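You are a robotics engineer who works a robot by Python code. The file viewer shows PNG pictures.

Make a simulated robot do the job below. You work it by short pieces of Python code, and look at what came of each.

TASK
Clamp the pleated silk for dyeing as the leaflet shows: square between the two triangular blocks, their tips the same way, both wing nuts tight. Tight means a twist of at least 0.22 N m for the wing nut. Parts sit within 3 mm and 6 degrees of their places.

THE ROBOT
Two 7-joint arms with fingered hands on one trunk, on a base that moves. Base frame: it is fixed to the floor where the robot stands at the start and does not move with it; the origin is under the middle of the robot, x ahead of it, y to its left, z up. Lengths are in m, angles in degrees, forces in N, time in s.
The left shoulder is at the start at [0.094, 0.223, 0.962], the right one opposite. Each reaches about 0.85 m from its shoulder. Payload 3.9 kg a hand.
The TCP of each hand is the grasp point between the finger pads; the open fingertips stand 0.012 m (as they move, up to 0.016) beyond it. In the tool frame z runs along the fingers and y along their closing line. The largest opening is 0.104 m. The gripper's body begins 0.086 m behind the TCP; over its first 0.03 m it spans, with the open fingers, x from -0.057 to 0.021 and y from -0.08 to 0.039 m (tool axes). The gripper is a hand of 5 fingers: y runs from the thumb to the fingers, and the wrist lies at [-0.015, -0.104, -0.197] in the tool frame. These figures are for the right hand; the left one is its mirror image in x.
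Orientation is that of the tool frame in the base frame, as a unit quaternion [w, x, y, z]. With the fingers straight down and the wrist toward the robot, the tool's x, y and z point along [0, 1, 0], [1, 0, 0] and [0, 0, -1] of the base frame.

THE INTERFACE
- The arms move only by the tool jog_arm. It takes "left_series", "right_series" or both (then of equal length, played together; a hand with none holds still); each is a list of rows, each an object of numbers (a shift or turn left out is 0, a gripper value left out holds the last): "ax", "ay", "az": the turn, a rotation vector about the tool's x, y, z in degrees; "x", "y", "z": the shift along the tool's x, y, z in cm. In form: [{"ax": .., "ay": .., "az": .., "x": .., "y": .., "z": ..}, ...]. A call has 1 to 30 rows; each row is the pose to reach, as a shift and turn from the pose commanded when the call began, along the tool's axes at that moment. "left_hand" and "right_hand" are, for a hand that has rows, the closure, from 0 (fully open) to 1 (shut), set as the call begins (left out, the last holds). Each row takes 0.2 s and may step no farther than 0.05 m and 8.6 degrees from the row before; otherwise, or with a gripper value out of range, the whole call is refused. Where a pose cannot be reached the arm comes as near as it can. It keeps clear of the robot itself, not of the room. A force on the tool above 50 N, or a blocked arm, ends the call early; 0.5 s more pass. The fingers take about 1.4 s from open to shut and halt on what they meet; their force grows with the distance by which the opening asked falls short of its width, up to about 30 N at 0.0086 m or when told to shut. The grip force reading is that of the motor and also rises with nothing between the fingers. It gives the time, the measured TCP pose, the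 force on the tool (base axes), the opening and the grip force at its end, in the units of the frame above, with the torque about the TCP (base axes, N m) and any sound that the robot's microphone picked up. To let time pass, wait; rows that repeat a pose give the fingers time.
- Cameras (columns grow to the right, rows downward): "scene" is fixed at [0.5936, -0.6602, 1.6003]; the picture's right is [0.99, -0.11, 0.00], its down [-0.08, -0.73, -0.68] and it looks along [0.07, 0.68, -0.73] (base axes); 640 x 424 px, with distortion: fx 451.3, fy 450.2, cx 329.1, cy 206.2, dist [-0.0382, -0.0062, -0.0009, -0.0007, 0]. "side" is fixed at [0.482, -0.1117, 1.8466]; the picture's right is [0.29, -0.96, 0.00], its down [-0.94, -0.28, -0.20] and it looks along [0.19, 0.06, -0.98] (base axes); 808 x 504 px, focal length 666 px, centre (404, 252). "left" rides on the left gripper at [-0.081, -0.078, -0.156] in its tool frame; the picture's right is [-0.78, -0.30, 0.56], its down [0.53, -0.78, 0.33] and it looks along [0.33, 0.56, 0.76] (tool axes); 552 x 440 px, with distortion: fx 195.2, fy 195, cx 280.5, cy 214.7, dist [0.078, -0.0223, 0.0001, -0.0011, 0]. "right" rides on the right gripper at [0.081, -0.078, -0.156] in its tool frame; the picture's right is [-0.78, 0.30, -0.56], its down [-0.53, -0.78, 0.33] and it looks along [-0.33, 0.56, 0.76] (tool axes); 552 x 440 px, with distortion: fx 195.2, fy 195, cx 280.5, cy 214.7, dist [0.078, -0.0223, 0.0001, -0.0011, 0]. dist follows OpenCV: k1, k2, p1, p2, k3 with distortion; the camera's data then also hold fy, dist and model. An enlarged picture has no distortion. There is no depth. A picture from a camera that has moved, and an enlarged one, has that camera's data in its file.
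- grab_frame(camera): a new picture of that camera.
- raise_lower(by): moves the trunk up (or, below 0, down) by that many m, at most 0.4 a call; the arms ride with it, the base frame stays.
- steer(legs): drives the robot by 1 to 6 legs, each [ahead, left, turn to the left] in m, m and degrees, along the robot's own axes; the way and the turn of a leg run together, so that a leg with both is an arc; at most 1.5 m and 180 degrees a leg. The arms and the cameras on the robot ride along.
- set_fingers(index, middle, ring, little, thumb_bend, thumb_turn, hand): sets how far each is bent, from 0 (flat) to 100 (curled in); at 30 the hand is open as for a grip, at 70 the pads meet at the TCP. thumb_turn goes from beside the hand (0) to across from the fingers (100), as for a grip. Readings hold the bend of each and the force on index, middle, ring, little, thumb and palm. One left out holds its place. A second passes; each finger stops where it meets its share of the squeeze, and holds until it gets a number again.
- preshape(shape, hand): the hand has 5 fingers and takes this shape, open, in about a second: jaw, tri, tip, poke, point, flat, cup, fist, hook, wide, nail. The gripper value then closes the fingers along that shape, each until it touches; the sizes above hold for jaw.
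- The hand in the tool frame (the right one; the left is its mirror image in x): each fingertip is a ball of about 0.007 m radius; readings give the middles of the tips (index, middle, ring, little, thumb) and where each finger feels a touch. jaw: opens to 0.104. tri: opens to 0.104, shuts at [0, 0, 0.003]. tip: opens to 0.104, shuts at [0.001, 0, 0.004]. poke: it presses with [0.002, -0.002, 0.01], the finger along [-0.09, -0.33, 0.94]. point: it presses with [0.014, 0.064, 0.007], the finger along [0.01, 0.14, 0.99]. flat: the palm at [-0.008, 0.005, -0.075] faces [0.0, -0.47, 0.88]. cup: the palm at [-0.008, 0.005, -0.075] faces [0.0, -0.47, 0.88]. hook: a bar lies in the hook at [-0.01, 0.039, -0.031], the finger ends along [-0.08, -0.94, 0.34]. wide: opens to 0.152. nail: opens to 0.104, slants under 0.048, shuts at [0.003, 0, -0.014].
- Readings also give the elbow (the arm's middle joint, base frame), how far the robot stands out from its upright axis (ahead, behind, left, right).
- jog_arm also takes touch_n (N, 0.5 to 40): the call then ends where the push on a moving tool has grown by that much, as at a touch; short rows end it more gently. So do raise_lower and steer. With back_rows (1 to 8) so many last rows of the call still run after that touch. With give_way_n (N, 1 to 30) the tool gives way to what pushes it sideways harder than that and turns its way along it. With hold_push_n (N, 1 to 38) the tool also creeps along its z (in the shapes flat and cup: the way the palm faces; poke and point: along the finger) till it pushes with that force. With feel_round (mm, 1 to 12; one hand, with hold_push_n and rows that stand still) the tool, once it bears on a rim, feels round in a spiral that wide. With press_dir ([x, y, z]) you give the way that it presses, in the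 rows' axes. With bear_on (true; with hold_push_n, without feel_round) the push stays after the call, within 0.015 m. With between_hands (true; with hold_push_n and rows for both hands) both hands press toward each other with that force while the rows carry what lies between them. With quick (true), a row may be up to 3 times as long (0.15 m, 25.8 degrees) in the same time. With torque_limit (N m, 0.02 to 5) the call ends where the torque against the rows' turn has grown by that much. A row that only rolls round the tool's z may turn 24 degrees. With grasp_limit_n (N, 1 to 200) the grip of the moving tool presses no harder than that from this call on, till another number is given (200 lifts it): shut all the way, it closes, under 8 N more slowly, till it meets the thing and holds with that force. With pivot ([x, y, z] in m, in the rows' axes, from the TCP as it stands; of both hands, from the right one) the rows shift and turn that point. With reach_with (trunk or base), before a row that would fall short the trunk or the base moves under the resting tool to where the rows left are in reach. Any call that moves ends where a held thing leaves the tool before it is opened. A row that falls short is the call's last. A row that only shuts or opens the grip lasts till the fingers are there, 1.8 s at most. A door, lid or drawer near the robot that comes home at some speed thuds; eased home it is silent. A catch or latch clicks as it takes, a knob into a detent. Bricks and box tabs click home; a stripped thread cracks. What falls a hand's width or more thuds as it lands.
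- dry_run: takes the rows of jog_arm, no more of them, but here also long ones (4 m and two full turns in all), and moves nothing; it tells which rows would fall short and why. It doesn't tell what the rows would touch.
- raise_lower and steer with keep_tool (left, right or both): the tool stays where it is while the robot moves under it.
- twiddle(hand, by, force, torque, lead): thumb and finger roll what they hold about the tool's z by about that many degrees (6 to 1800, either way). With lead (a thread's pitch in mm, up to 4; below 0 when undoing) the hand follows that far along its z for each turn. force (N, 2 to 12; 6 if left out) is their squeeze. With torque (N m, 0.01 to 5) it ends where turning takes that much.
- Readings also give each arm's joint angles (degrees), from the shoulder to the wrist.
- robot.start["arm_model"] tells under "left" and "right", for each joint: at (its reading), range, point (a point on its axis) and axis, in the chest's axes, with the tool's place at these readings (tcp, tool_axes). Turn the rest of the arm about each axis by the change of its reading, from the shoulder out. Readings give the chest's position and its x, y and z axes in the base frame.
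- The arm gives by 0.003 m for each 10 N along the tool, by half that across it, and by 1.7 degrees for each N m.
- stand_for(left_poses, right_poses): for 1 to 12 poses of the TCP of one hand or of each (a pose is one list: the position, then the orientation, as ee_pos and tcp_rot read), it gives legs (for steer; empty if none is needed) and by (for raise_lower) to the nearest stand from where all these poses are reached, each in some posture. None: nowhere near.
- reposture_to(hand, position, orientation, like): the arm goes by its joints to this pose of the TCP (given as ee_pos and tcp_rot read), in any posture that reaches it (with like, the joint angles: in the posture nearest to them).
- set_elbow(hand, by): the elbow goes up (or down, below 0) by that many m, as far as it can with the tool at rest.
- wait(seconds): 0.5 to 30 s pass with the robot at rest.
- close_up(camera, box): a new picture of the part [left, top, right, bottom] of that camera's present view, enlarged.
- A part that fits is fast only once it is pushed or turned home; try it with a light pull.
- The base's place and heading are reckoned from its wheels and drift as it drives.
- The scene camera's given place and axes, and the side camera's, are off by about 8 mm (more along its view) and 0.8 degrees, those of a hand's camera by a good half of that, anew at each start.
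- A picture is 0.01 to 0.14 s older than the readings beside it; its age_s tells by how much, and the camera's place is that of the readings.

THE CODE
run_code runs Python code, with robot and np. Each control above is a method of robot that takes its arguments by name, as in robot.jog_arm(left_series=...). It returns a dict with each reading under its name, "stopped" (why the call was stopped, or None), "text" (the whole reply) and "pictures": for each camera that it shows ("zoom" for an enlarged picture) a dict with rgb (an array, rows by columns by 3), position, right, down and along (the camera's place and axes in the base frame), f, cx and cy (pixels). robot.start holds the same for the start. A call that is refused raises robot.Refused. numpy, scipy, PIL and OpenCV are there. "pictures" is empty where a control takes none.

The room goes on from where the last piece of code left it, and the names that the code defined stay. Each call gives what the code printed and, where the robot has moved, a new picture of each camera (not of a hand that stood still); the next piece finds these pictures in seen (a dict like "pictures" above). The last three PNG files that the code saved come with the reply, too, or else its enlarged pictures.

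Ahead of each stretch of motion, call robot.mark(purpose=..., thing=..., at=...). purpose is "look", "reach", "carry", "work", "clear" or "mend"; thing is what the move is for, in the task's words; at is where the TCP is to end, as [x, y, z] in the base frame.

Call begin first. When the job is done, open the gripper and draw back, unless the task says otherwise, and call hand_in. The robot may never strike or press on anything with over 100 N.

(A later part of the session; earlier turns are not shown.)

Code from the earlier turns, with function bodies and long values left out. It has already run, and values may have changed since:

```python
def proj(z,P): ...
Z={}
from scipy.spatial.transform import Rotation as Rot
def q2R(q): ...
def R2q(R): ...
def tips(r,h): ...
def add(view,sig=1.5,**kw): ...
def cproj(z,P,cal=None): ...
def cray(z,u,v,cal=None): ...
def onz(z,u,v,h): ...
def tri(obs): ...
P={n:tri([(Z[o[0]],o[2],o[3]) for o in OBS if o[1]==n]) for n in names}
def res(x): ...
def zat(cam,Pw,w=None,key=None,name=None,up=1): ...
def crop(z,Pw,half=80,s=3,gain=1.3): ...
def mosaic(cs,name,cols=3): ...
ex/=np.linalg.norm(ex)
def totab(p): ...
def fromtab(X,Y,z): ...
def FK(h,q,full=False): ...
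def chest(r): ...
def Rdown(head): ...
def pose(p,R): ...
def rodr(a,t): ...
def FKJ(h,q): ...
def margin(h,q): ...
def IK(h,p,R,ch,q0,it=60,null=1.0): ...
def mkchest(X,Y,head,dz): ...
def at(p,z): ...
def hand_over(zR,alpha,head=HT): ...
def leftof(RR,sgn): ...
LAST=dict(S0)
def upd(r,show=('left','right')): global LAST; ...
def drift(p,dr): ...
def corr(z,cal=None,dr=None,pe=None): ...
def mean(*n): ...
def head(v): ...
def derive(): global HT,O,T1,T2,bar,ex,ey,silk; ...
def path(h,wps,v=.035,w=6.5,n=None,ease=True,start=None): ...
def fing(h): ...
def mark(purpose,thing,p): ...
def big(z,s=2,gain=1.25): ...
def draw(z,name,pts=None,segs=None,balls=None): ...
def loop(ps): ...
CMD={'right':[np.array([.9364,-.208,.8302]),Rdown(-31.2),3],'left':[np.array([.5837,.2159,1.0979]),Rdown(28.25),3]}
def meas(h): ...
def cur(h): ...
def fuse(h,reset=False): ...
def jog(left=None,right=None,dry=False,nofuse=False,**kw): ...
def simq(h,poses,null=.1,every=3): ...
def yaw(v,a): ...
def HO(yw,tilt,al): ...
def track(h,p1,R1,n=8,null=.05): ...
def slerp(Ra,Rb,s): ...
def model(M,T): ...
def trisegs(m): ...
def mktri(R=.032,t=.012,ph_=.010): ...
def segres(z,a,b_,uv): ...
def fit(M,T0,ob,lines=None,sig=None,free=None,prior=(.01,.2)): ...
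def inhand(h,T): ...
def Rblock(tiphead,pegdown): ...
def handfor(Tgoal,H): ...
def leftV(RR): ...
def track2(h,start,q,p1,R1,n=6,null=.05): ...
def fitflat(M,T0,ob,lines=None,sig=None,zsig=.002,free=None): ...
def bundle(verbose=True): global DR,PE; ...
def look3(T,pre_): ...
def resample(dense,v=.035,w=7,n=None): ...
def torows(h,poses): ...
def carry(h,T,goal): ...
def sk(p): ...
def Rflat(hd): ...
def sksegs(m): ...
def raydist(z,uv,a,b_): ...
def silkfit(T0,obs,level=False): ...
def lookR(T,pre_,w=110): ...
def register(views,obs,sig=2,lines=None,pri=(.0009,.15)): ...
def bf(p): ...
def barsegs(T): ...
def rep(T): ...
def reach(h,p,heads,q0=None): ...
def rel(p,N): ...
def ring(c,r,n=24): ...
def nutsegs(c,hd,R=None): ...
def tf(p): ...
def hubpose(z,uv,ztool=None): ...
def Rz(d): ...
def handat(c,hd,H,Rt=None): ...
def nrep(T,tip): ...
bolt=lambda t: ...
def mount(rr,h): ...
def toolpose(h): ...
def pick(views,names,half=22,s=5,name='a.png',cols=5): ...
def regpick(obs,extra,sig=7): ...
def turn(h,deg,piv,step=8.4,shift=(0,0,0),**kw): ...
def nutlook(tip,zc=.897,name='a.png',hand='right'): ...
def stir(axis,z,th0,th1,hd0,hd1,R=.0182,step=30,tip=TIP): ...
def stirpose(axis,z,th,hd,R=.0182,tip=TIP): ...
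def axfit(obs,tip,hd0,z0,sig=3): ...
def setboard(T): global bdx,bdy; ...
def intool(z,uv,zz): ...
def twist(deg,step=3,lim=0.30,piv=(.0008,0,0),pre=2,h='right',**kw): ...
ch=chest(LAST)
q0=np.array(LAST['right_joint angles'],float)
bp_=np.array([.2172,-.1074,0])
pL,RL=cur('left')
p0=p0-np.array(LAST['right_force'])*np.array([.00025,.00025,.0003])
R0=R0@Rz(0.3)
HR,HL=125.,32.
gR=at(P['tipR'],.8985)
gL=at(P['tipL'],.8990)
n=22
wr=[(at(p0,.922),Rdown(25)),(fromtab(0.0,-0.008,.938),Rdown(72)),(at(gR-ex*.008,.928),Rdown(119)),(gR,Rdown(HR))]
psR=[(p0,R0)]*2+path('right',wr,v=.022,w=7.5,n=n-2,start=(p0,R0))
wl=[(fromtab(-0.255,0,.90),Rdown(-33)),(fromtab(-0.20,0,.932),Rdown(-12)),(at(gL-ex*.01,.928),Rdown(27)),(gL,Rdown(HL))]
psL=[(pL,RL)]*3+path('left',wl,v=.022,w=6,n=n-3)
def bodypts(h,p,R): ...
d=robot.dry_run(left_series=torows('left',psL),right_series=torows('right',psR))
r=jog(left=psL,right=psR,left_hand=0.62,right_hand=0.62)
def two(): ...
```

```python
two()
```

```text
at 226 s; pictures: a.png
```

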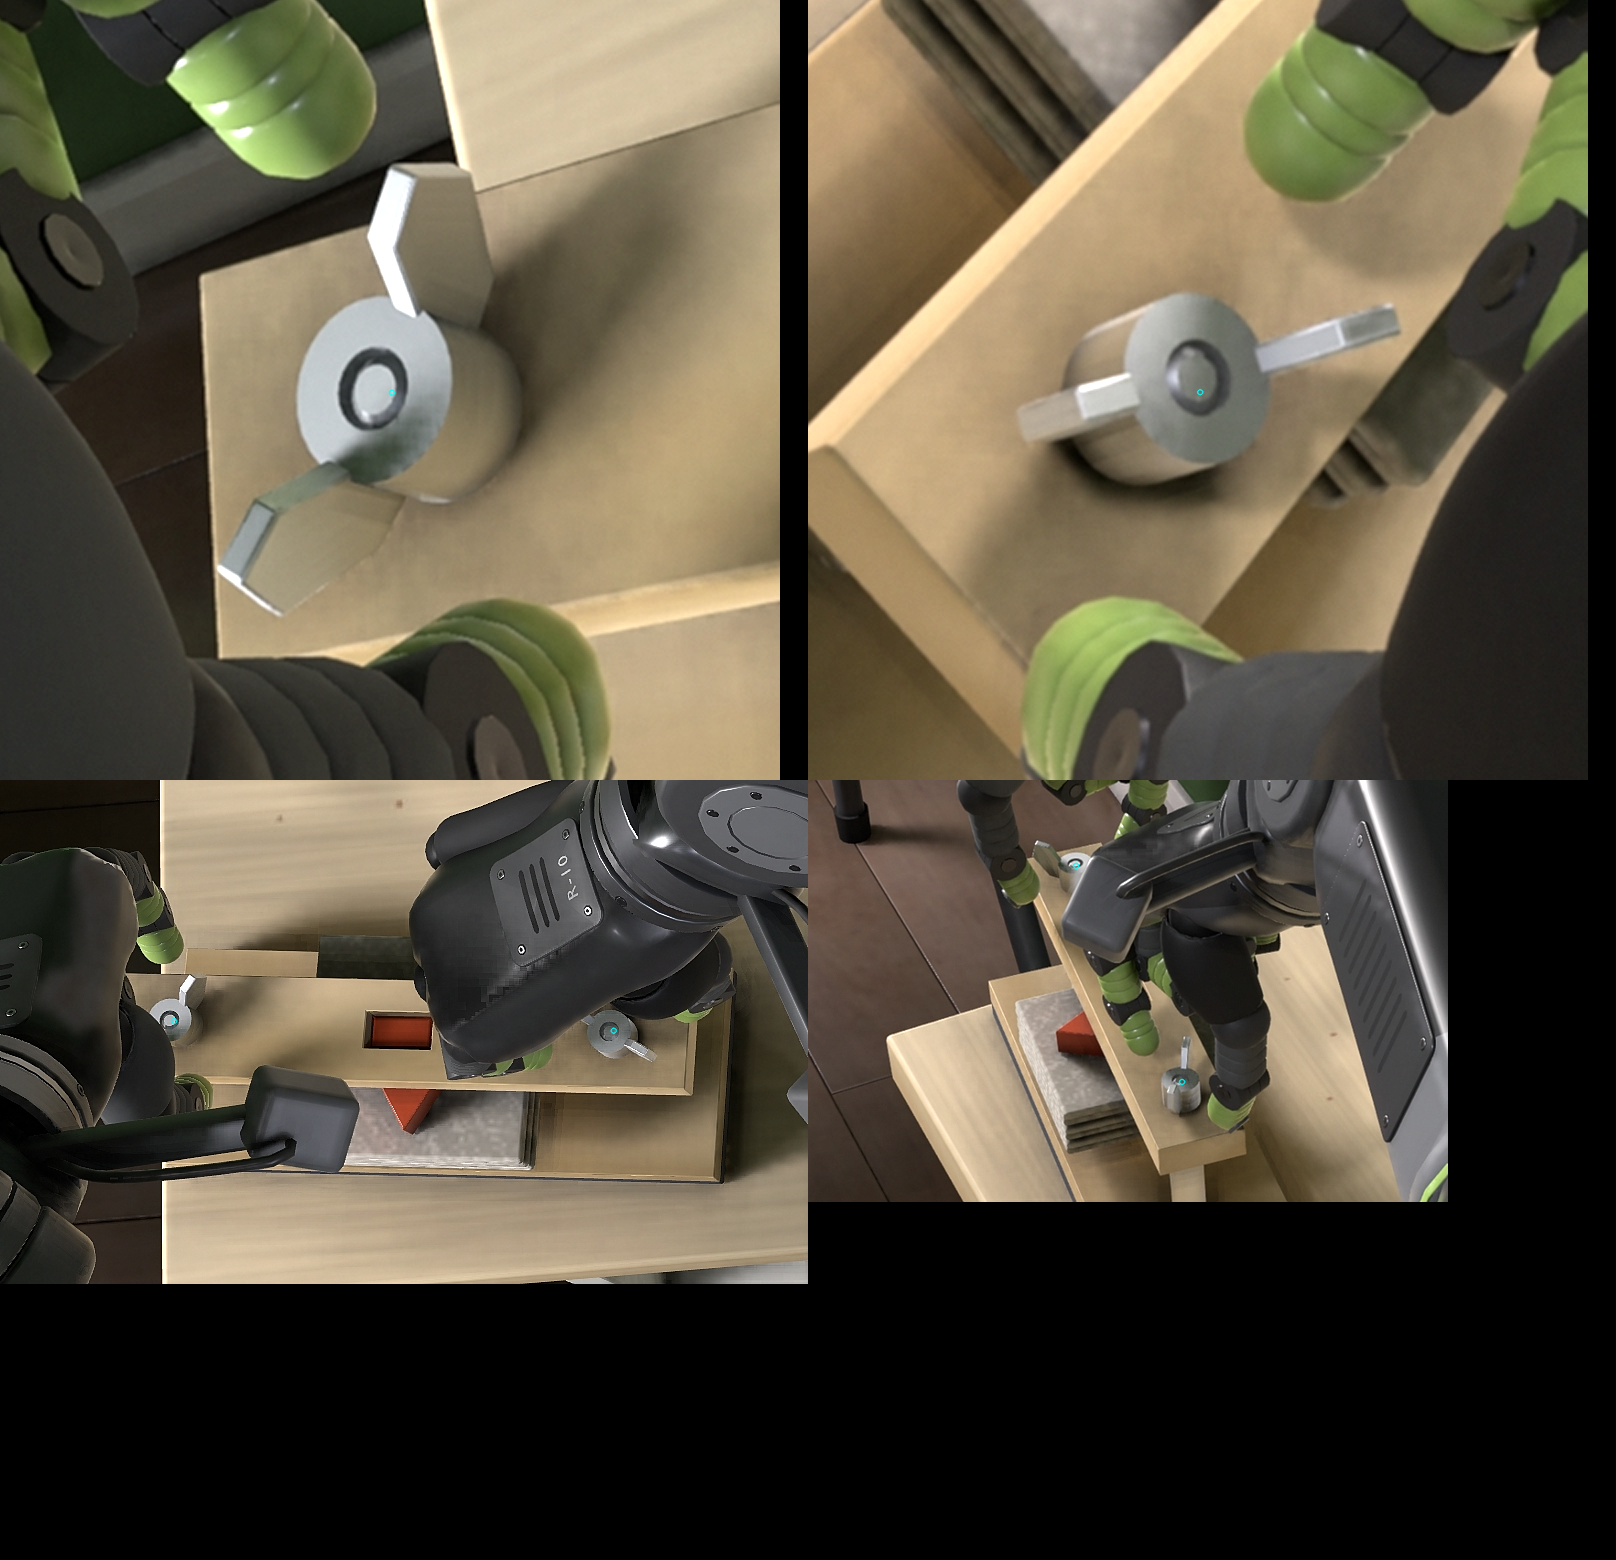

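```python
for h,uv,ui,ut in (('left',(373,388),(301,101),(522,688)),('right',(390,378),(507,130),(305,688))):
    pt_,Rt_=toolpose(h)
    print(h,'tool',pt_.round(4),'cur',cur(h)[0].round(4),'meas',meas(h)[0].round(4), 'zaxis',Rt_[:,2].round(3))
    for zz in (.003,.004,.005,.006,.007,.008):
        q=intool(Z['c'+h],uv,zz); print('  z',zz,(q*1000).round(1), (pt_+Rt_@q).round(4))
    tp=np.array(LAST[h+'_fingertips']); print('  tips',tp[0],tp[4])
    print('  index seen',(intool(Z['c'+h],ui,tp[0][2])*1000).round(1),'thumb seen',(intool(Z['c'+h],ut,tp[4][2])*1000).round(1))
print(P['tipL'],P['tipR'])
print(LAST['text'])
```

```text
left tool [0.54   0.2878 0.8994] cur [0.5395 0.2883 0.8984] meas [0.5399 0.288  0.8979] zaxis [ 0.001 -0.001 -1.   ]
  z 0.003 [ 0.6 -1.1  3. ] [0.5388 0.2878 0.8964]
  z 0.004 [ 1.1 -0.6  4. ] [0.5389 0.2885 0.8954]
  z 0.005 [ 1.7 -0.1  5. ] [0.5391 0.2892 0.8944]
  z 0.006 [2.2 0.4 6. ] [0.5392 0.2899 0.8934]
  z 0.007 [2.7 0.9 7. ] [0.5393 0.2906 0.8924]
  z 0.008 [3.3 1.4 8. ] [0.5395 0.2913 0.8914]
  tips [-0.001   0.0263  0.004 ] [ 0.     -0.0278  0.0033]
  index seen [-1.4 25.8  4. ] thumb seen [ -2.7 -27.4   3.3]
right tool [0.5802 0.1456 0.897 ] cur [0.58   0.1454 0.8989] meas [0.5812 0.147  0.8996] zaxis [-0.002  0.001 -1.   ]
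  z 0.003 [ 2.6 -0.   3. ] [0.5781 0.1441 0.894 ]
  z 0.004 [2.1 0.5 4. ] [0.5782 0.1448 0.893 ]
  z 0.005 [1.6 0.9 5. ] [0.5783 0.1454 0.892 ]
  z 0.006 [1.1 1.4 6. ] [0.5785 0.1461 0.891 ]
  z 0.007 [0.7 1.9 7. ] [0.5786 0.1468 0.89  ]
  z 0.008 [0.2 2.4 8. ] [0.5787 0.1475 0.889 ]
  tips [-0.0001  0.027   0.0036] [-0.0002 -0.0278  0.0025]
  index seen [-0.4 27.8  3.6] thumb seen [  0.7 -27.    2.5]
[0.5391 0.2886 0.8927] [0.5794 0.1445 0.8926]
clock: 225.9
left_ee_pos: [0.5399, 0.288, 0.8979]
left_tcp_rot: [0.001, 0.487, 0.873, 0.0]
left_force: [0.0, 1.8, -0.8]
left_ft_torque: [-0.01, -0.03, 0.01]
left_finger_gap: 0.0391
left_grasp_force: 0.0
left_shape: tip
left_bend: [54.0, 93.0, 95.0, 97.0, 55.0, 100.0]
left_finger forces: [0.0, 0.1, 0.1, 0.0, 0.1, 0.0]
left_fingertips: [[-0.001, 0.0263, 0.004], [0.0097, -0.0042, -0.0473], [0.0237, -0.007, -0.0548], [0.0363, -0.0083, -0.0619], [0.0, -0.0278, 0.0033]]
left_joint angles: [59.7, 49.3, -54.4, 123.3, 41.3, -91.8, 62.0]
left_elbow: [0.1961, 0.3996, 1.008]
right_ee_pos: [0.5812, 0.147, 0.8996]
right_tcp_rot: [-0.001, -0.3, 0.954, 0.001]
right_force: [0.2, -0.2, -0.8]
right_ft_torque: [0.0, -0.01, -0.02]
right_finger_gap: 0.0421
right_grasp_force: 0.0
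right_shape: tip
right_bend: [54.0, 93.0, 95.0, 96.0, 53.0, 100.0]
right_finger forces: [0.0, 0.0, 0.0, 0.1, 0.0, 0.1]
right_fingertips: [[-0.0001, 0.027, 0.0036], [-0.0086, -0.0042, -0.0474], [-0.0249, -0.0077, -0.0549], [-0.0371, -0.0086, -0.0621], [-0.0002, -0.0278, 0.0025]]
right_joint angles: [83.9, 21.1, -81.1, 91.3, 98.8, -62.6, -31.5]
right_elbow: [0.6705, -0.2342, 1.0719]
left joints allow a turn about the tool's z of: [230.0, -120.0]
right joints allow a turn about the tool's z of: [150.0, -140.0]
trunk travel left (down, up): [-0.246, 0.145]
robot x, y, heading: [0.2172, -0.1074, 28.4]
stands out: [0.524, 0.395, 0.537, 0.388]
chest position: [0.2127, -0.1129, 1.1304]
chest axes: [[0.8788, 0.4705, -0.0796], [-0.472, 0.8816, -0.001], [0.0697, 0.0384, 0.9968]]
at 226 s; pictures: none, as the robot has not moved
```

```python
pl,Rl=cur('left'); pr,Rr=cur('right')
tl=np.array([0.5390,0.2898,0.8958]); tr=np.array([0.5787,0.1452,0.8957])
mark('reach','wing nuts',tl)
r=jog(left=[(pl+(tl-pl)*k,Rl) for k in (.6,1)],right=[(pr+(tr-pr)*k,Rr) for k in (.6,1)])
two()
for h in('left','right'):
    pt_,Rt_=toolpose(h); print(h,pt_.round(4))
```

```text
t 227.4 stopped: None
  left p [0.5391, 0.2895, 0.8945] head 32.3 z [ 0.002 -0.005 -1.   ] F [-0.7, 0.3, -0.8] T [-0.01, 0.02, -0.01] gap 0.0391 grip 0.0 q [59.3, 49.4, -54.5, 123.2, 40.8, -91.8, 62.5]
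  right p [0.5784, 0.1456, 0.8966] head 124.8 z [-0.003  0.001 -1.   ] F [0.6, 0.1, 0.3] T [-0.01, -0.03, 0.0] gap 0.0421 grip 0.0 q [83.6, 21.2, -81.2, 91.6, 98.4, -62.3, -31.3]
    left meas-cmd mm [ 0.1 -0.3 -1.3] deg [ 0.12 -0.26 -0.41]
    right meas-cmd mm [-0.3  0.4  0.9] deg [-0.1   0.05  0.17]
   ["left joints allow a turn about the tool's z of: [230.0, -120.0]", "right joints allow a turn about the tool's z of: [150.0, -140.0]"]
left [0.5393 0.2892 0.8956]
right [0.5783 0.146  0.8955]
at 227 s; pictures: scene, right, side, a.png
```

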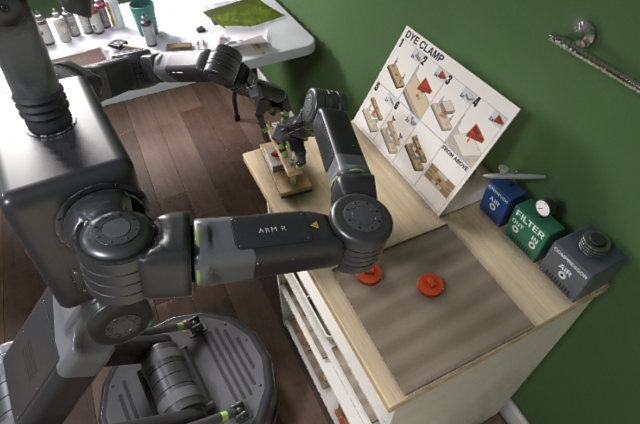

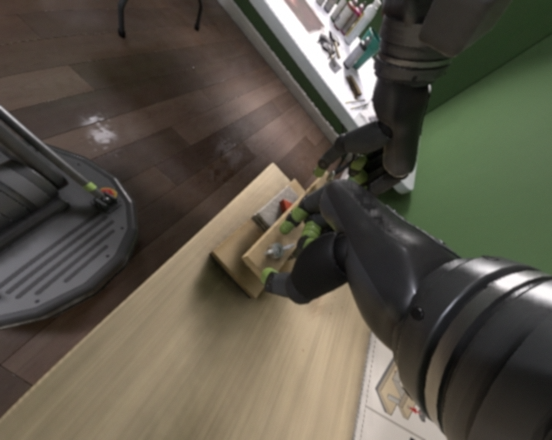

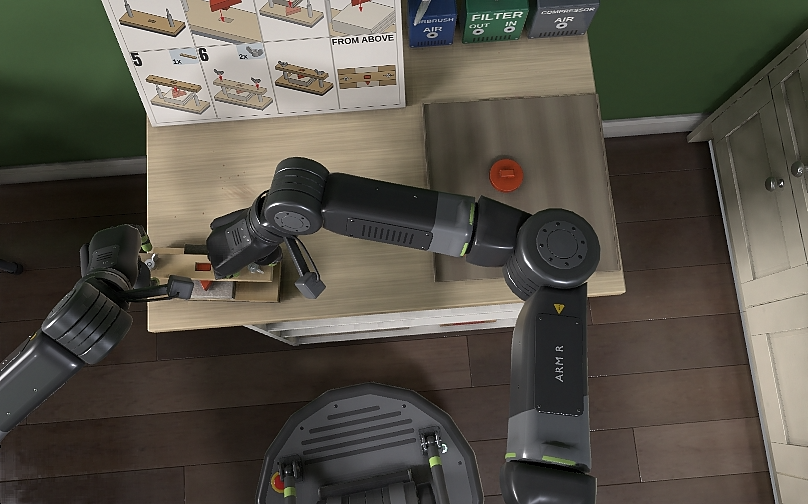

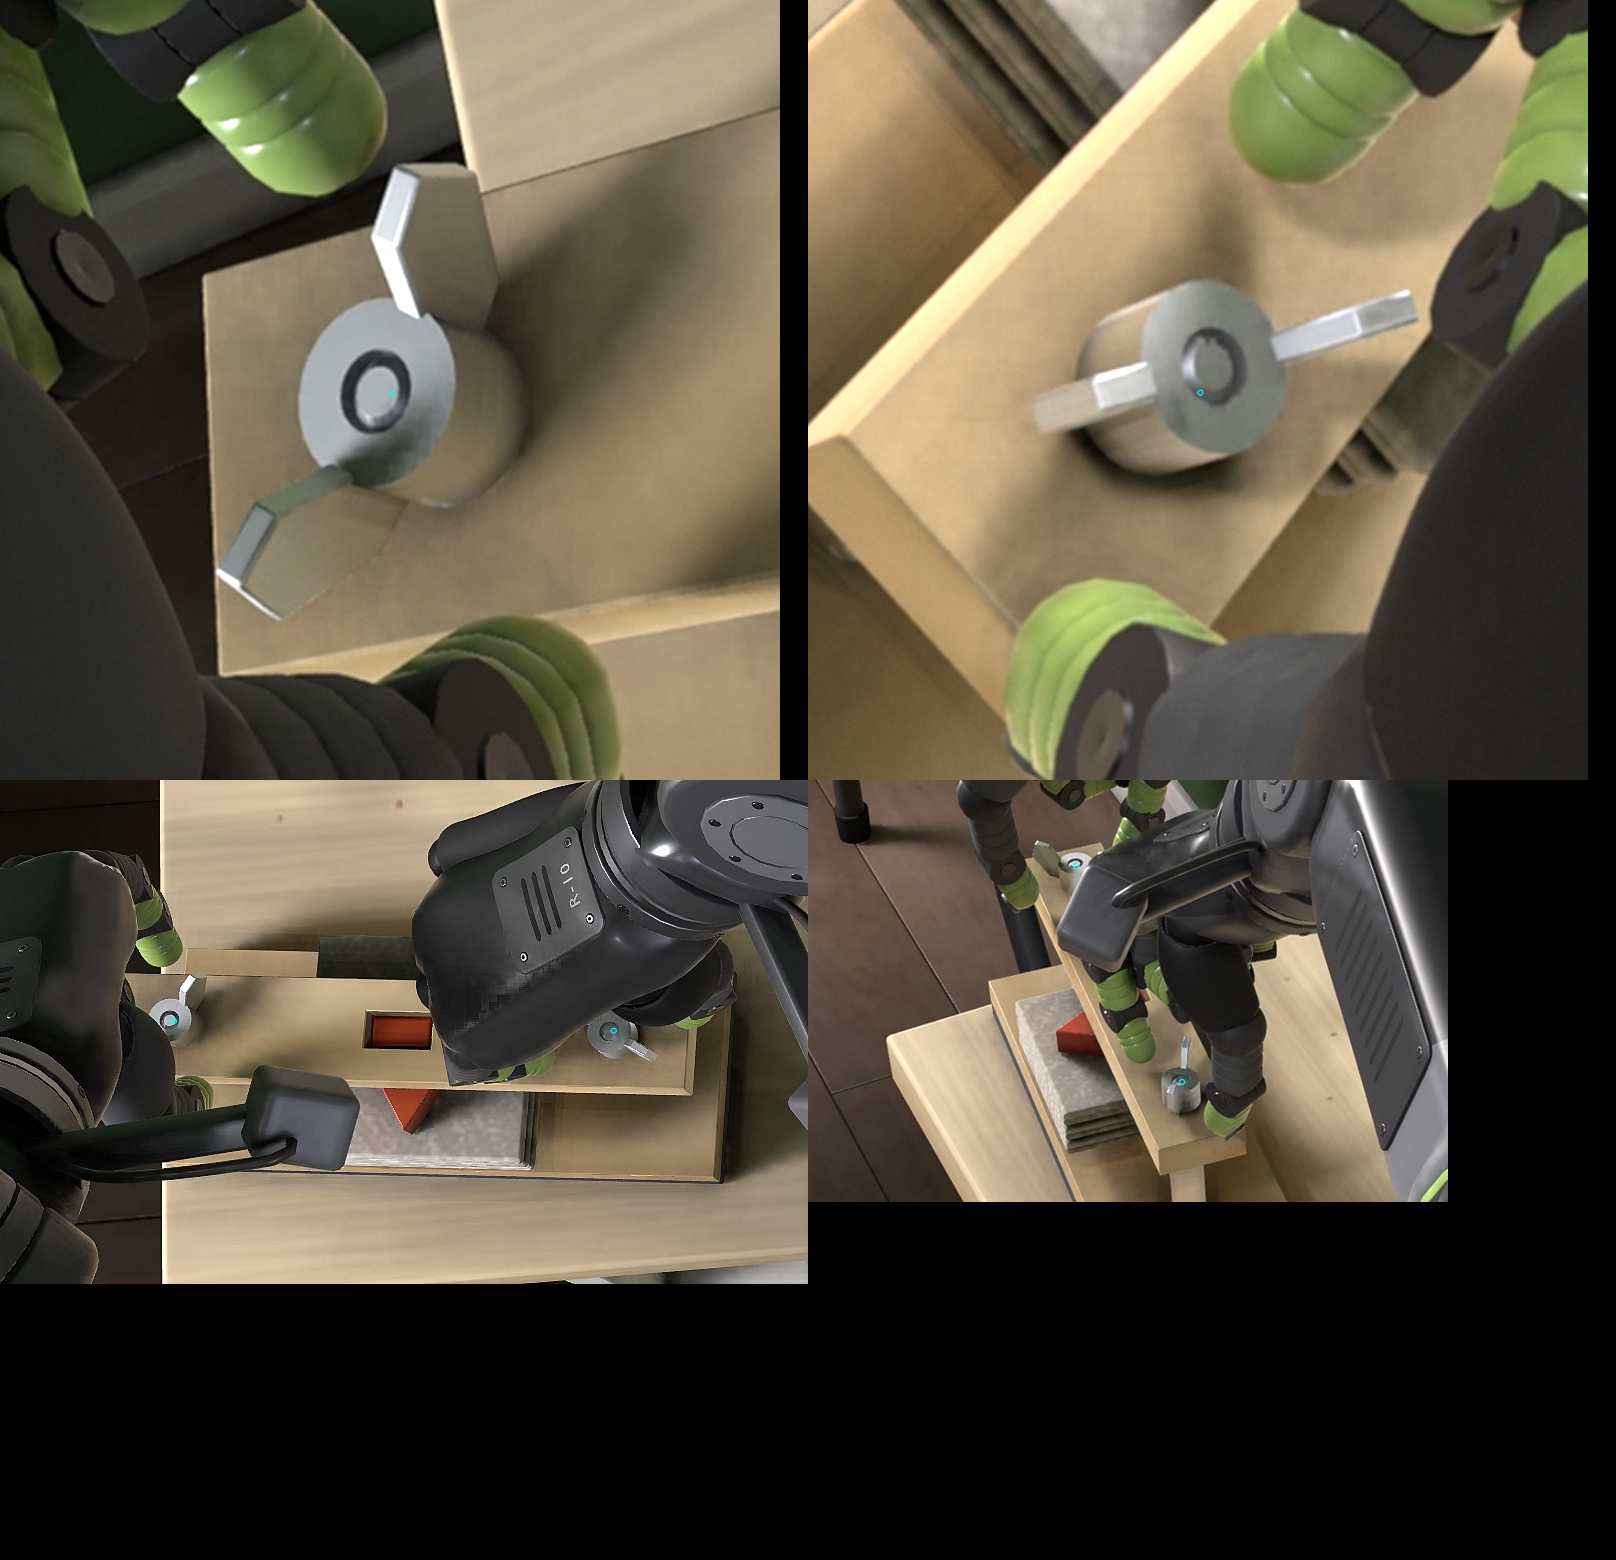

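```python
for h,uv in (('left',(376,390)),('right',(405,366))):
    pt_,Rt_=toolpose(h)
    print(h,'tool',pt_.round(4),'cur',cur(h)[0].round(4))
    for zz in (.001,.002,.003,.004):
        q=intool(Z['c'+h],uv,zz); print('  z',zz,(q*1000).round(1), (pt_+Rt_@q).round(4))
```

```text
left tool [0.5393 0.2892 0.8956] cur [0.539  0.2897 0.8954]
  z 0.001 [-0.2 -0.6  1. ] [0.5389 0.2887 0.8946]
  z 0.002 [ 0.4 -0.1  2. ] [0.539  0.2894 0.8936]
  z 0.003 [0.9 0.4 3. ] [0.5392 0.2902 0.8926]
  z 0.004 [1.4 0.9 4. ] [0.5393 0.2909 0.8916]
right tool [0.5783 0.146  0.8955] cur [0.5786 0.1453 0.8959]
  z 0.001 [0.6 0.  1. ] [0.5778 0.1457 0.8945]
  z 0.002 [0.1 0.5 2. ] [0.578  0.1464 0.8935]
  z 0.003 [-0.4  1.   3. ] [0.5781 0.1471 0.8925]
  z 0.004 [-0.9  1.5  4. ] [0.5782 0.1478 0.8915]
at 227 s; pictures: none, as the robot has not moved
```

```python
mark('work','wing nuts',cur('left')[0])
r=robot.jog_arm(left_series=[dict(z=0.)]*3,right_series=[dict(z=0.)]*3,left_hand=1.0,right_hand=1.0,grasp_limit_n=25); upd(r)
fing('left'); fing('right'); print(r.get('left_touch'),r.get('right_touch'))
print([l for l in r['text'].split('\n') if not l.startswith(('left_','right_','clock','trunk','robot x','stands','chest'))])
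two()
```

```text
t 230.1 stopped: None
  left p [0.5414, 0.2886, 0.8985] head 32.4 z [ 0.004 -0.005 -1.   ] F [5.3, 1.0, 0.5] T [-0.08, 0.08, -0.01] gap 0.0042 grip 25.3 q [59.6, 49.1, -54.4, 123.1, 41.0, -92.0, 62.6]
  right p [0.579, 0.1442, 0.896] head 124.8 z [-0.004  0.001 -1.   ] F [-1.5, -3.2, 1.7] T [-0.06, 0.0, 0.0] gap 0.0095 grip 25.0 q [83.6, 21.3, -81.2, 91.9, 98.4, -62.3, -31.2]
left tips [[-0.0014, 0.008, 0.0041], [0.009, -0.0036, -0.0578], [0.0248, -0.0055, -0.0644], [0.0367, -0.0059, -0.0699], [-0.0045, -0.0051, 0.0009]] bend [68.0, 99.0, 100.0, 100.0, 68.0, 100.0] forces [26.9, 0.0, 0.1, 0.0, 23.5, 0.1]
right tips [[0.0005, 0.0133, 0.0041], [-0.0085, -0.0037, -0.0522], [-0.0251, -0.0072, -0.0596], [-0.0364, -0.0072, -0.066], [0.0001, -0.0101, 0.0033]] bend [65.0, 96.0, 98.0, 99.0, 68.0, 100.0] forces [21.6, 0.1, 0.0, 0.1, 23.6, 0.1]
[[-0.0012, 0.0047, 0.0047], None, None, None, [-0.0013, -0.0052, 0.0067]] [[-0.0004, 0.0094, 0.0031], None, None, None, [0.0002, -0.0043, 0.004]]
["left joints allow a turn about the tool's z of: [230.0, -120.0]", "right joints allow a turn about the tool's z of: [150.0, -140.0]"]
at 230 s; pictures: scene, right, left, side, a.png
```

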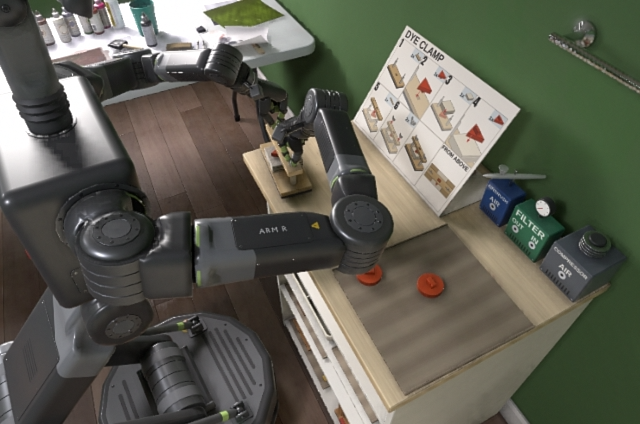

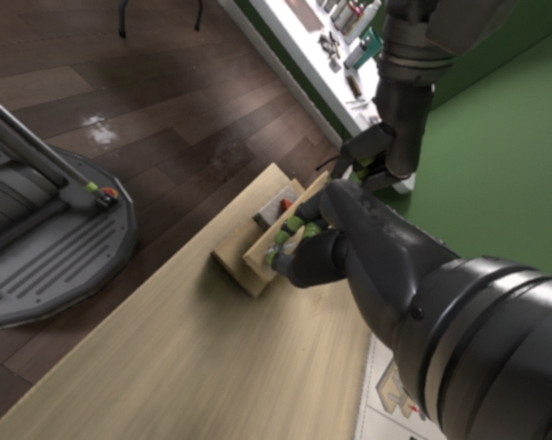

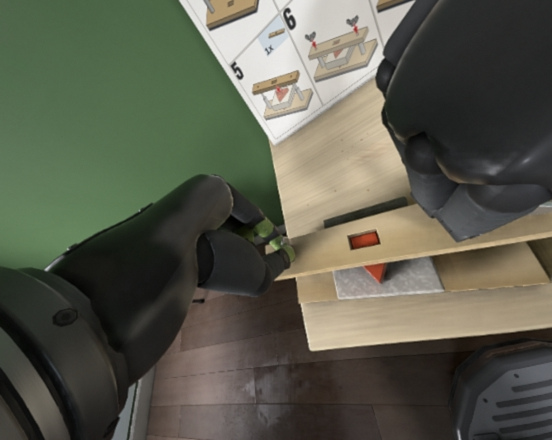

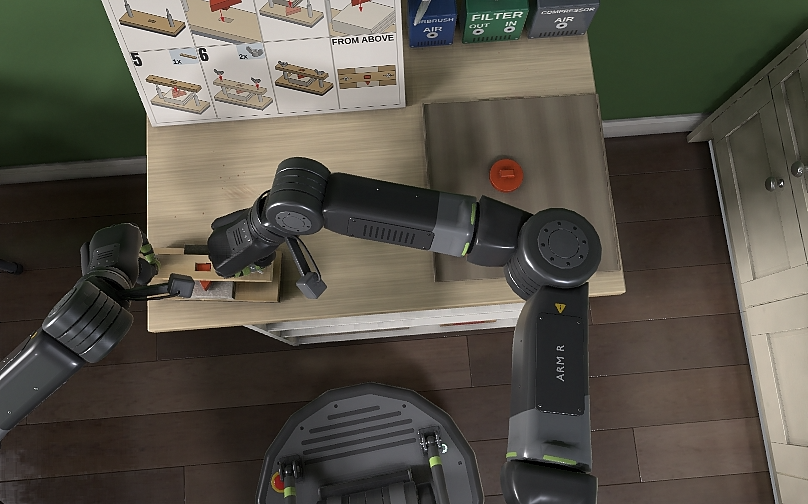

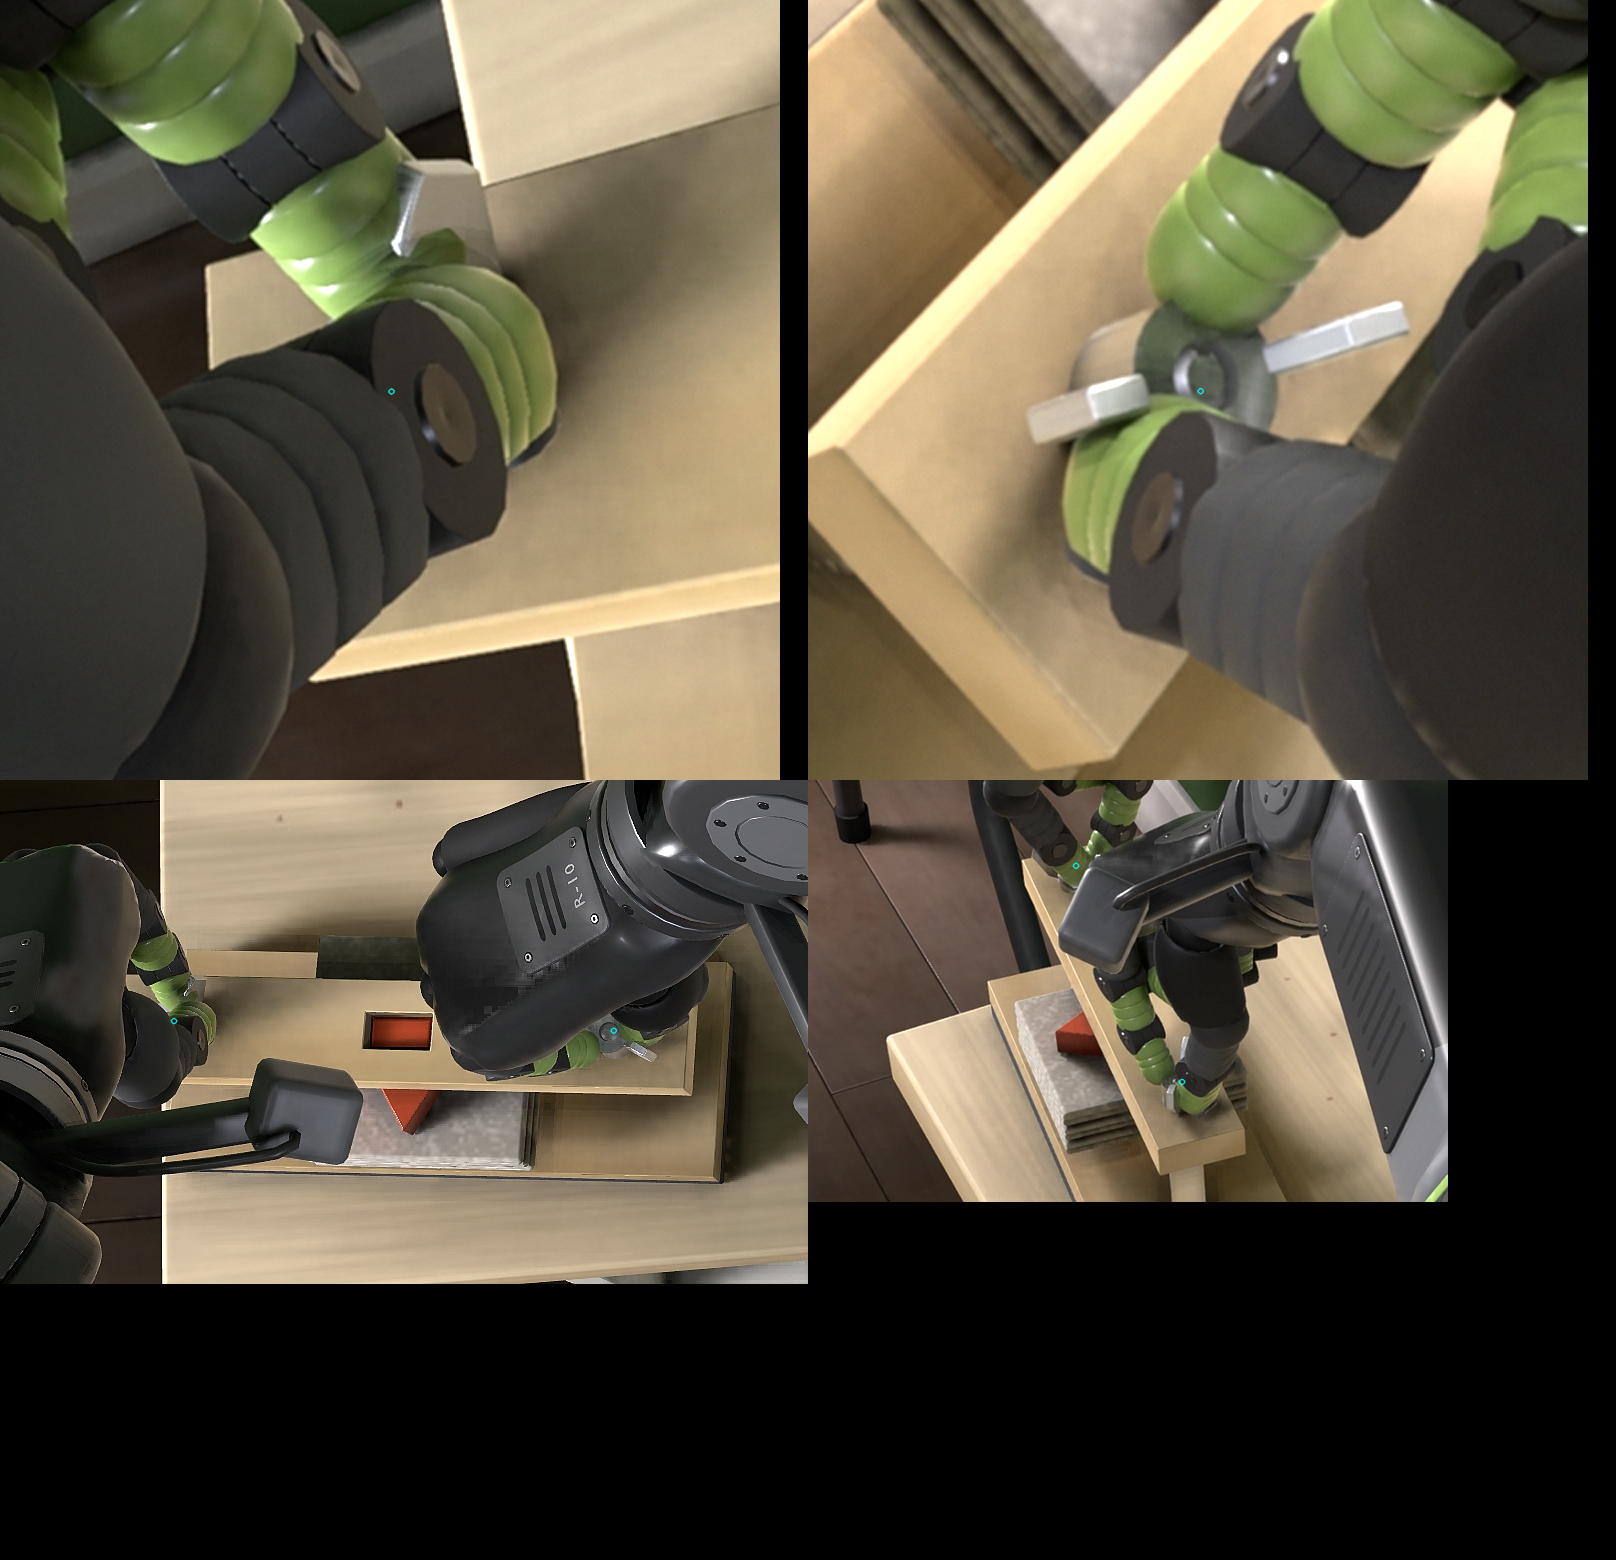

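```python
mark('mend','left wing nut',cur('left')[0])
r=robot.jog_arm(left_series=[dict(z=0.)]*2,left_hand=0.83); upd(r)
fing('left'); fing('right'); print(r.get('left_touch'),r.get('right_touch'))
two()
for h in('left','right'):
    pt_,Rt_=toolpose(h); print(h,pt_.round(4),cur(h)[0].round(4))
```

```text
t 233.1 stopped: None
  left p [0.5418, 0.289, 0.8987] head 32.4 z [ 0.003 -0.006 -1.   ] F [0.6, -1.1, 0.0] T [0.01, -0.02, 0.0] gap 0.0189 grip 0.0 q [59.7, 48.9, -54.4, 122.7, 41.0, -92.0, 62.4]
  right p [0.5774, 0.1458, 0.8996] head 125.0 z [-0.006  0.005 -1.   ] F [-2.0, -1.5, 7.8] T [-0.03, 0.03, -0.01] gap 0.0067 grip 24.5 q [83.8, 21.1, -81.0, 91.7, 98.8, -62.4, -31.3]
left tips [[0.0002, 0.0164, 0.0042], [0.0075, -0.004, -0.0475], [0.0247, -0.006, -0.0559], [0.0367, -0.007, -0.0631], [0.0, -0.017, 0.0031]] bend [62.0, 94.0, 96.0, 97.0, 62.0, 100.0] forces [0.0, 0.0, 0.0, 0.0, 0.1, 0.1]
right tips [[0.0023, 0.005, 0.0027], [-0.0071, -0.0028, -0.0574], [-0.0248, -0.0056, -0.0652], [-0.0365, -0.0053, -0.071], [-0.0018, -0.0049, 0.0015]] bend [71.0, 100.0, 100.0, 100.0, 69.0, 100.0] forces [31.2, 0.0, 0.0, 0.0, 20.8, 0.0]
None [[-0.0009, 0.0064, 0.0077], None, None, None, [-0.0031, -0.0058, 0.0076]]
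left [0.5429 0.2865 0.8991] [0.539  0.2897 0.8954]
right [0.5772 0.1442 0.8983] [0.5786 0.1453 0.8959]
at 233 s; pictures: scene, right, left, side, a.png
```

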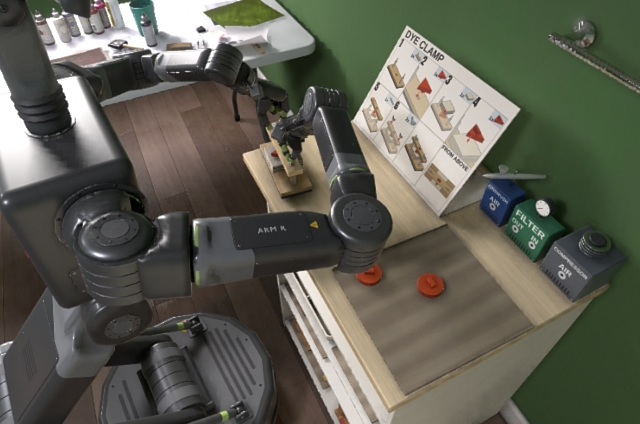

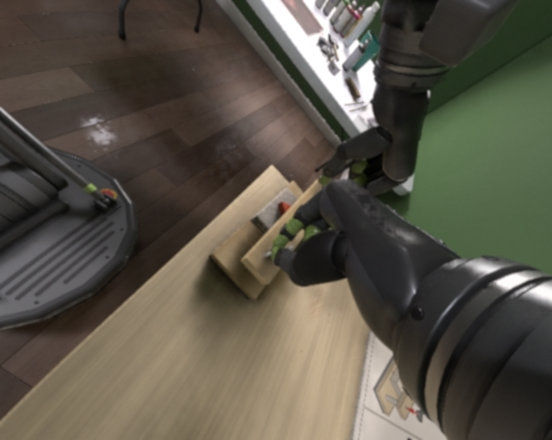

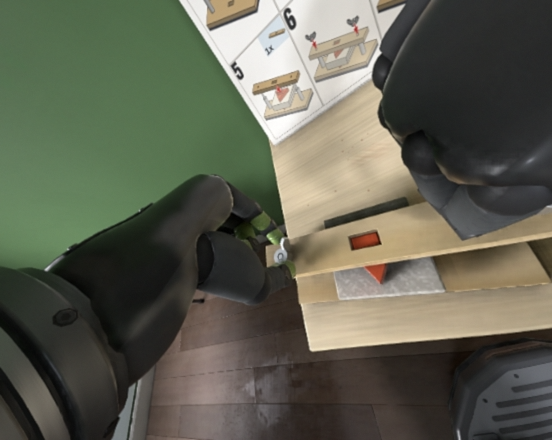

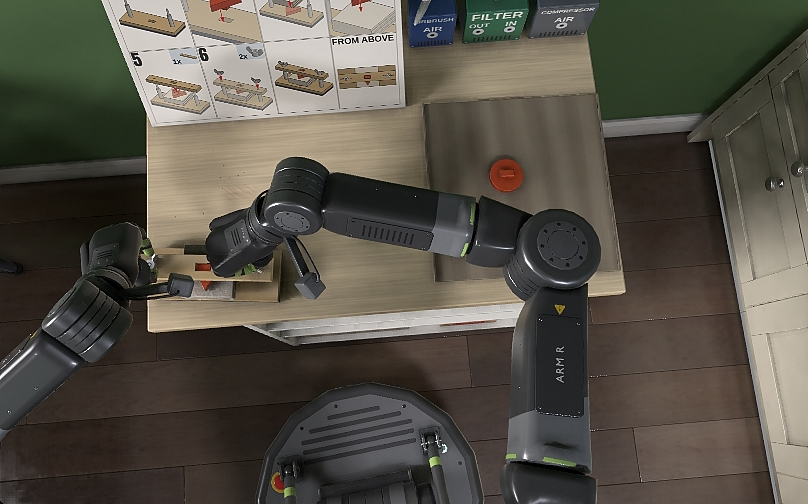

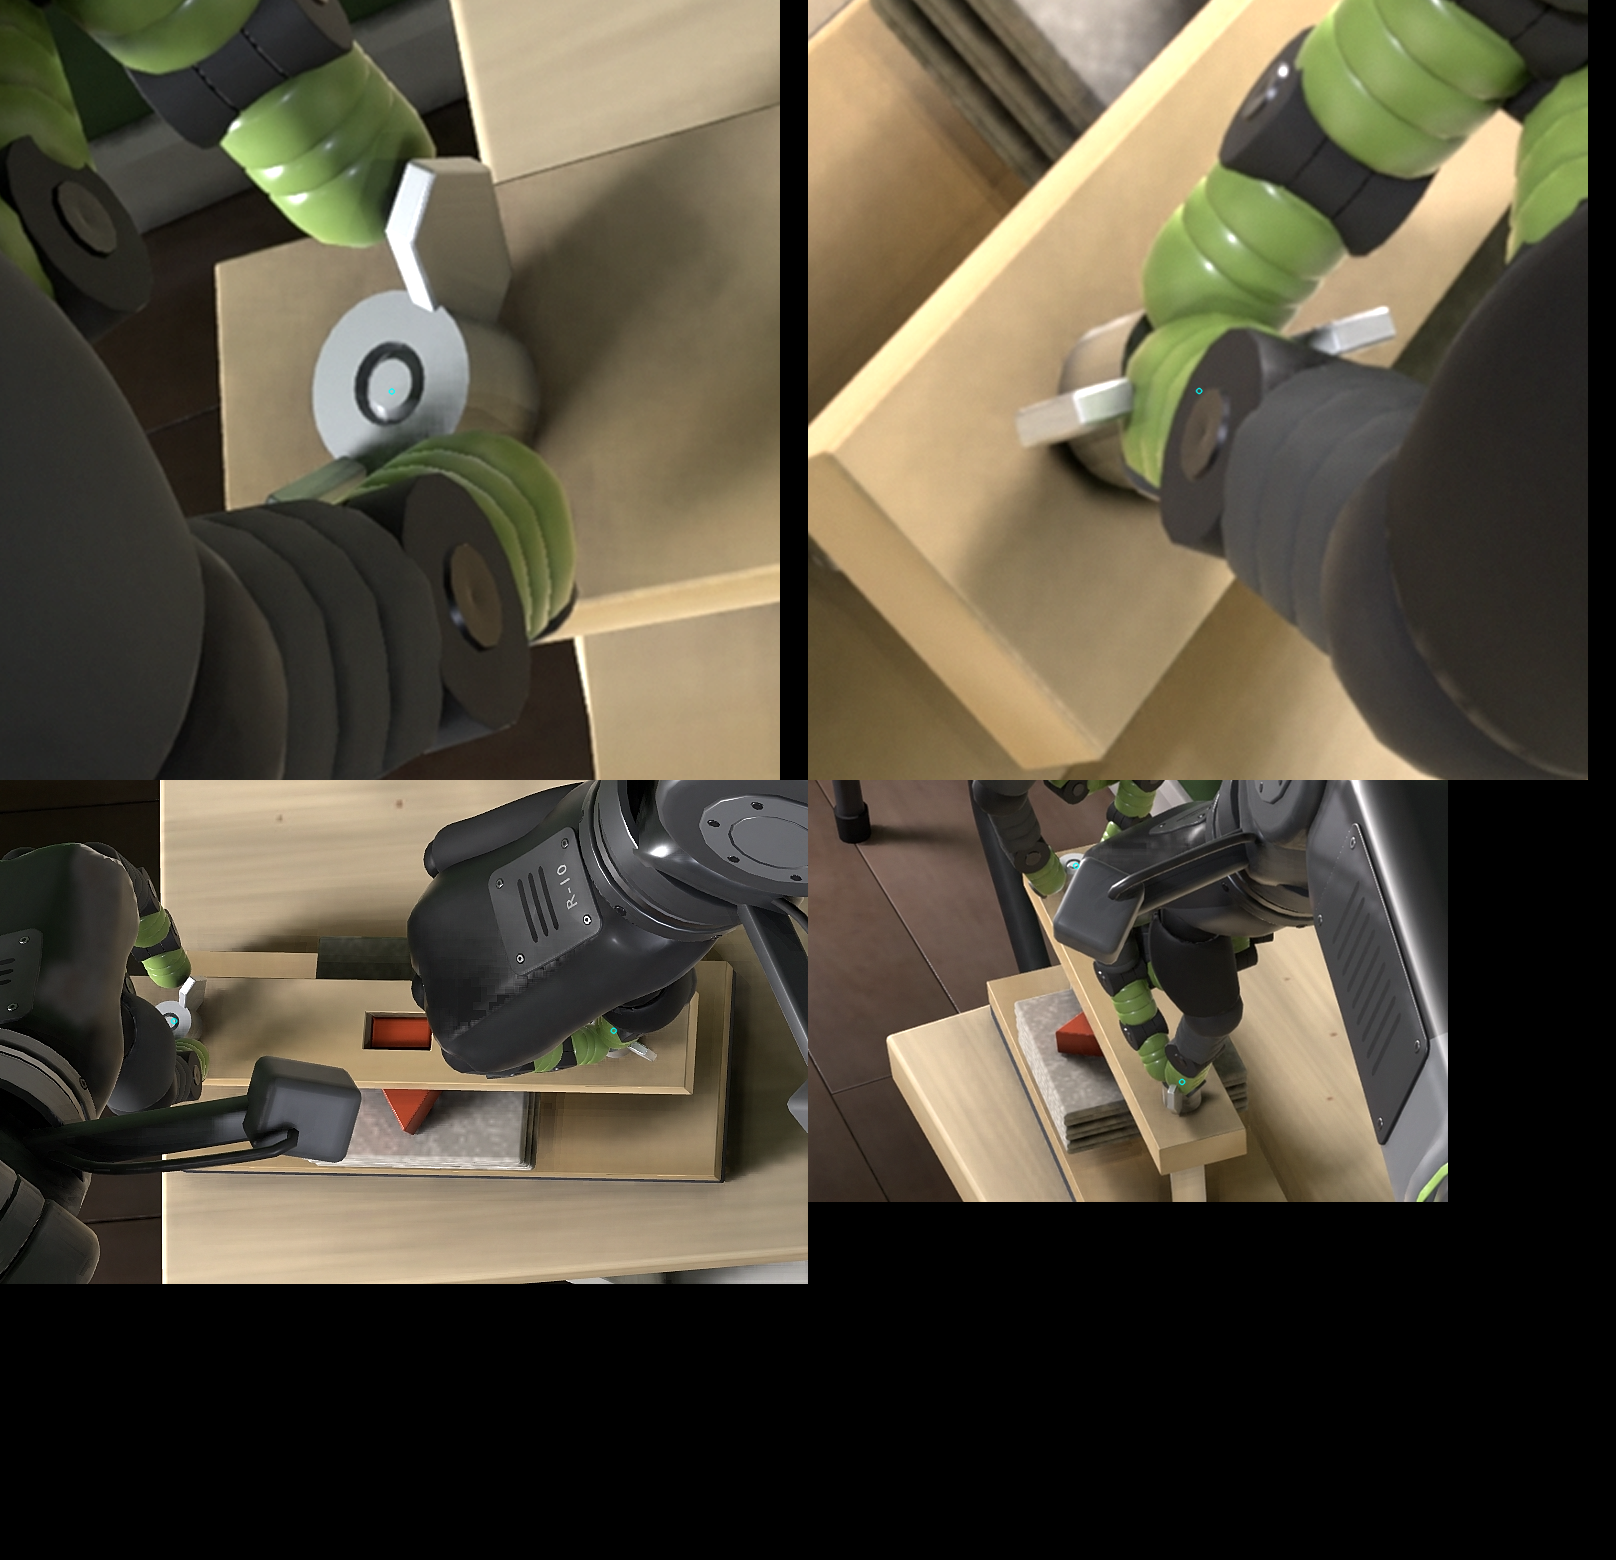

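```python
pt_,Rt_=toolpose('left')
for zz in (.005,.006,.007): 
    q=intool(Z['cleft'],(390,380),zz); print(zz,(q*1000).round(1))
q=intool(Z['cleft'],(390,380),.006)
fuse('left',True); pl,Rl=cur('left')
d=Rl@np.array([q[0]-.0002,q[1]+.0003,0]); tl=pl+d; tl[2]=pl[2]-.0030
print('left shift',(d*1000).round(1),tl.round(4))
fuse('right',True); pr,Rr=cur('right')
mark('mend','wing nuts',tl)
Rl2=Rdown(32.4)
r=jog(left=[(pl+(tl-pl)*k,slerp(Rl,Rl2,k)) for k in (.4,.8,1)],right=[(pr,Rr)]*3,right_hand=0.83)
fing('left'); fing('right'); print(r.get('left_touch'),r.get('right_touch'))
two()
for h in('left','right'):
    pt_,Rt_=toolpose(h); print(h,pt_.round(4),cur(h)[0].round(4))
```

```text
0.005 [ 2.8 -2.   5. ]
0.006 [ 3.3 -1.5  6. ]
0.007 [ 3.8 -1.   7. ]
left shift [-2.7  2.  -0. ] [0.5391 0.291  0.8957]
t 234.5 stopped: None
  left p [0.5358, 0.2908, 0.8946] head 32.2 z [ 0.001  0.011 -1.   ] F [1.5, -1.0, 2.7] T [-0.01, -0.07, 0.0] gap 0.0188 grip 0.0 q [58.9, 49.9, -54.6, 123.9, 40.1, -91.9, 62.4]
  right p [0.5782, 0.146, 0.9009] head 125.0 z [-0.008  0.004 -1.   ] F [0.0, 0.6, 0.1] T [0.04, 0.0, -0.02] gap 0.016 grip 0.0 q [83.8, 21.1, -80.9, 91.8, 98.7, -62.5, -31.2]
    left meas-cmd mm [-3.3 -0.2 -1.1] deg [-0.39  0.48  0.2 ]
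    right meas-cmd mm [0.8 0.2 1.3] deg [-0.03  0.11  0.  ]
   ["left joints allow a turn about the tool's z of: [230.0, -100.0]", "right joints allow a turn about the tool's z of: [150.0, -140.0]"]
left tips [[-0.0004, 0.0164, 0.0034], [0.008, -0.0045, -0.0471], [0.0258, -0.0063, -0.0546], [0.0362, -0.008, -0.0616], [0.0, -0.017, 0.0031]] bend [62.0, 93.0, 95.0, 96.0, 62.0, 100.0] forces [2.6, 0.0, 0.1, 0.0, 0.1, 0.0]
right tips [[0.0001, 0.0174, 0.0053], [-0.0092, -0.0046, -0.0503], [-0.0244, -0.0074, -0.0579], [-0.036, -0.0076, -0.0618], [0.0, -0.0191, 0.003]] bend [61.0, 95.0, 96.0, 96.0, 63.0, 100.0] forces [0.0, 0.0, 0.0, 0.0, 0.1, 0.0]
[[-0.0029, 0.0182, 0.0119], None, None, None, None] None
left [0.5353 0.2914 0.8944] [0.5375 0.2909 0.8952]
right [0.5791 0.1449 0.8985] [0.5778 0.1459 0.9002]
at 234 s; pictures: scene, right, left, side, a.png
```

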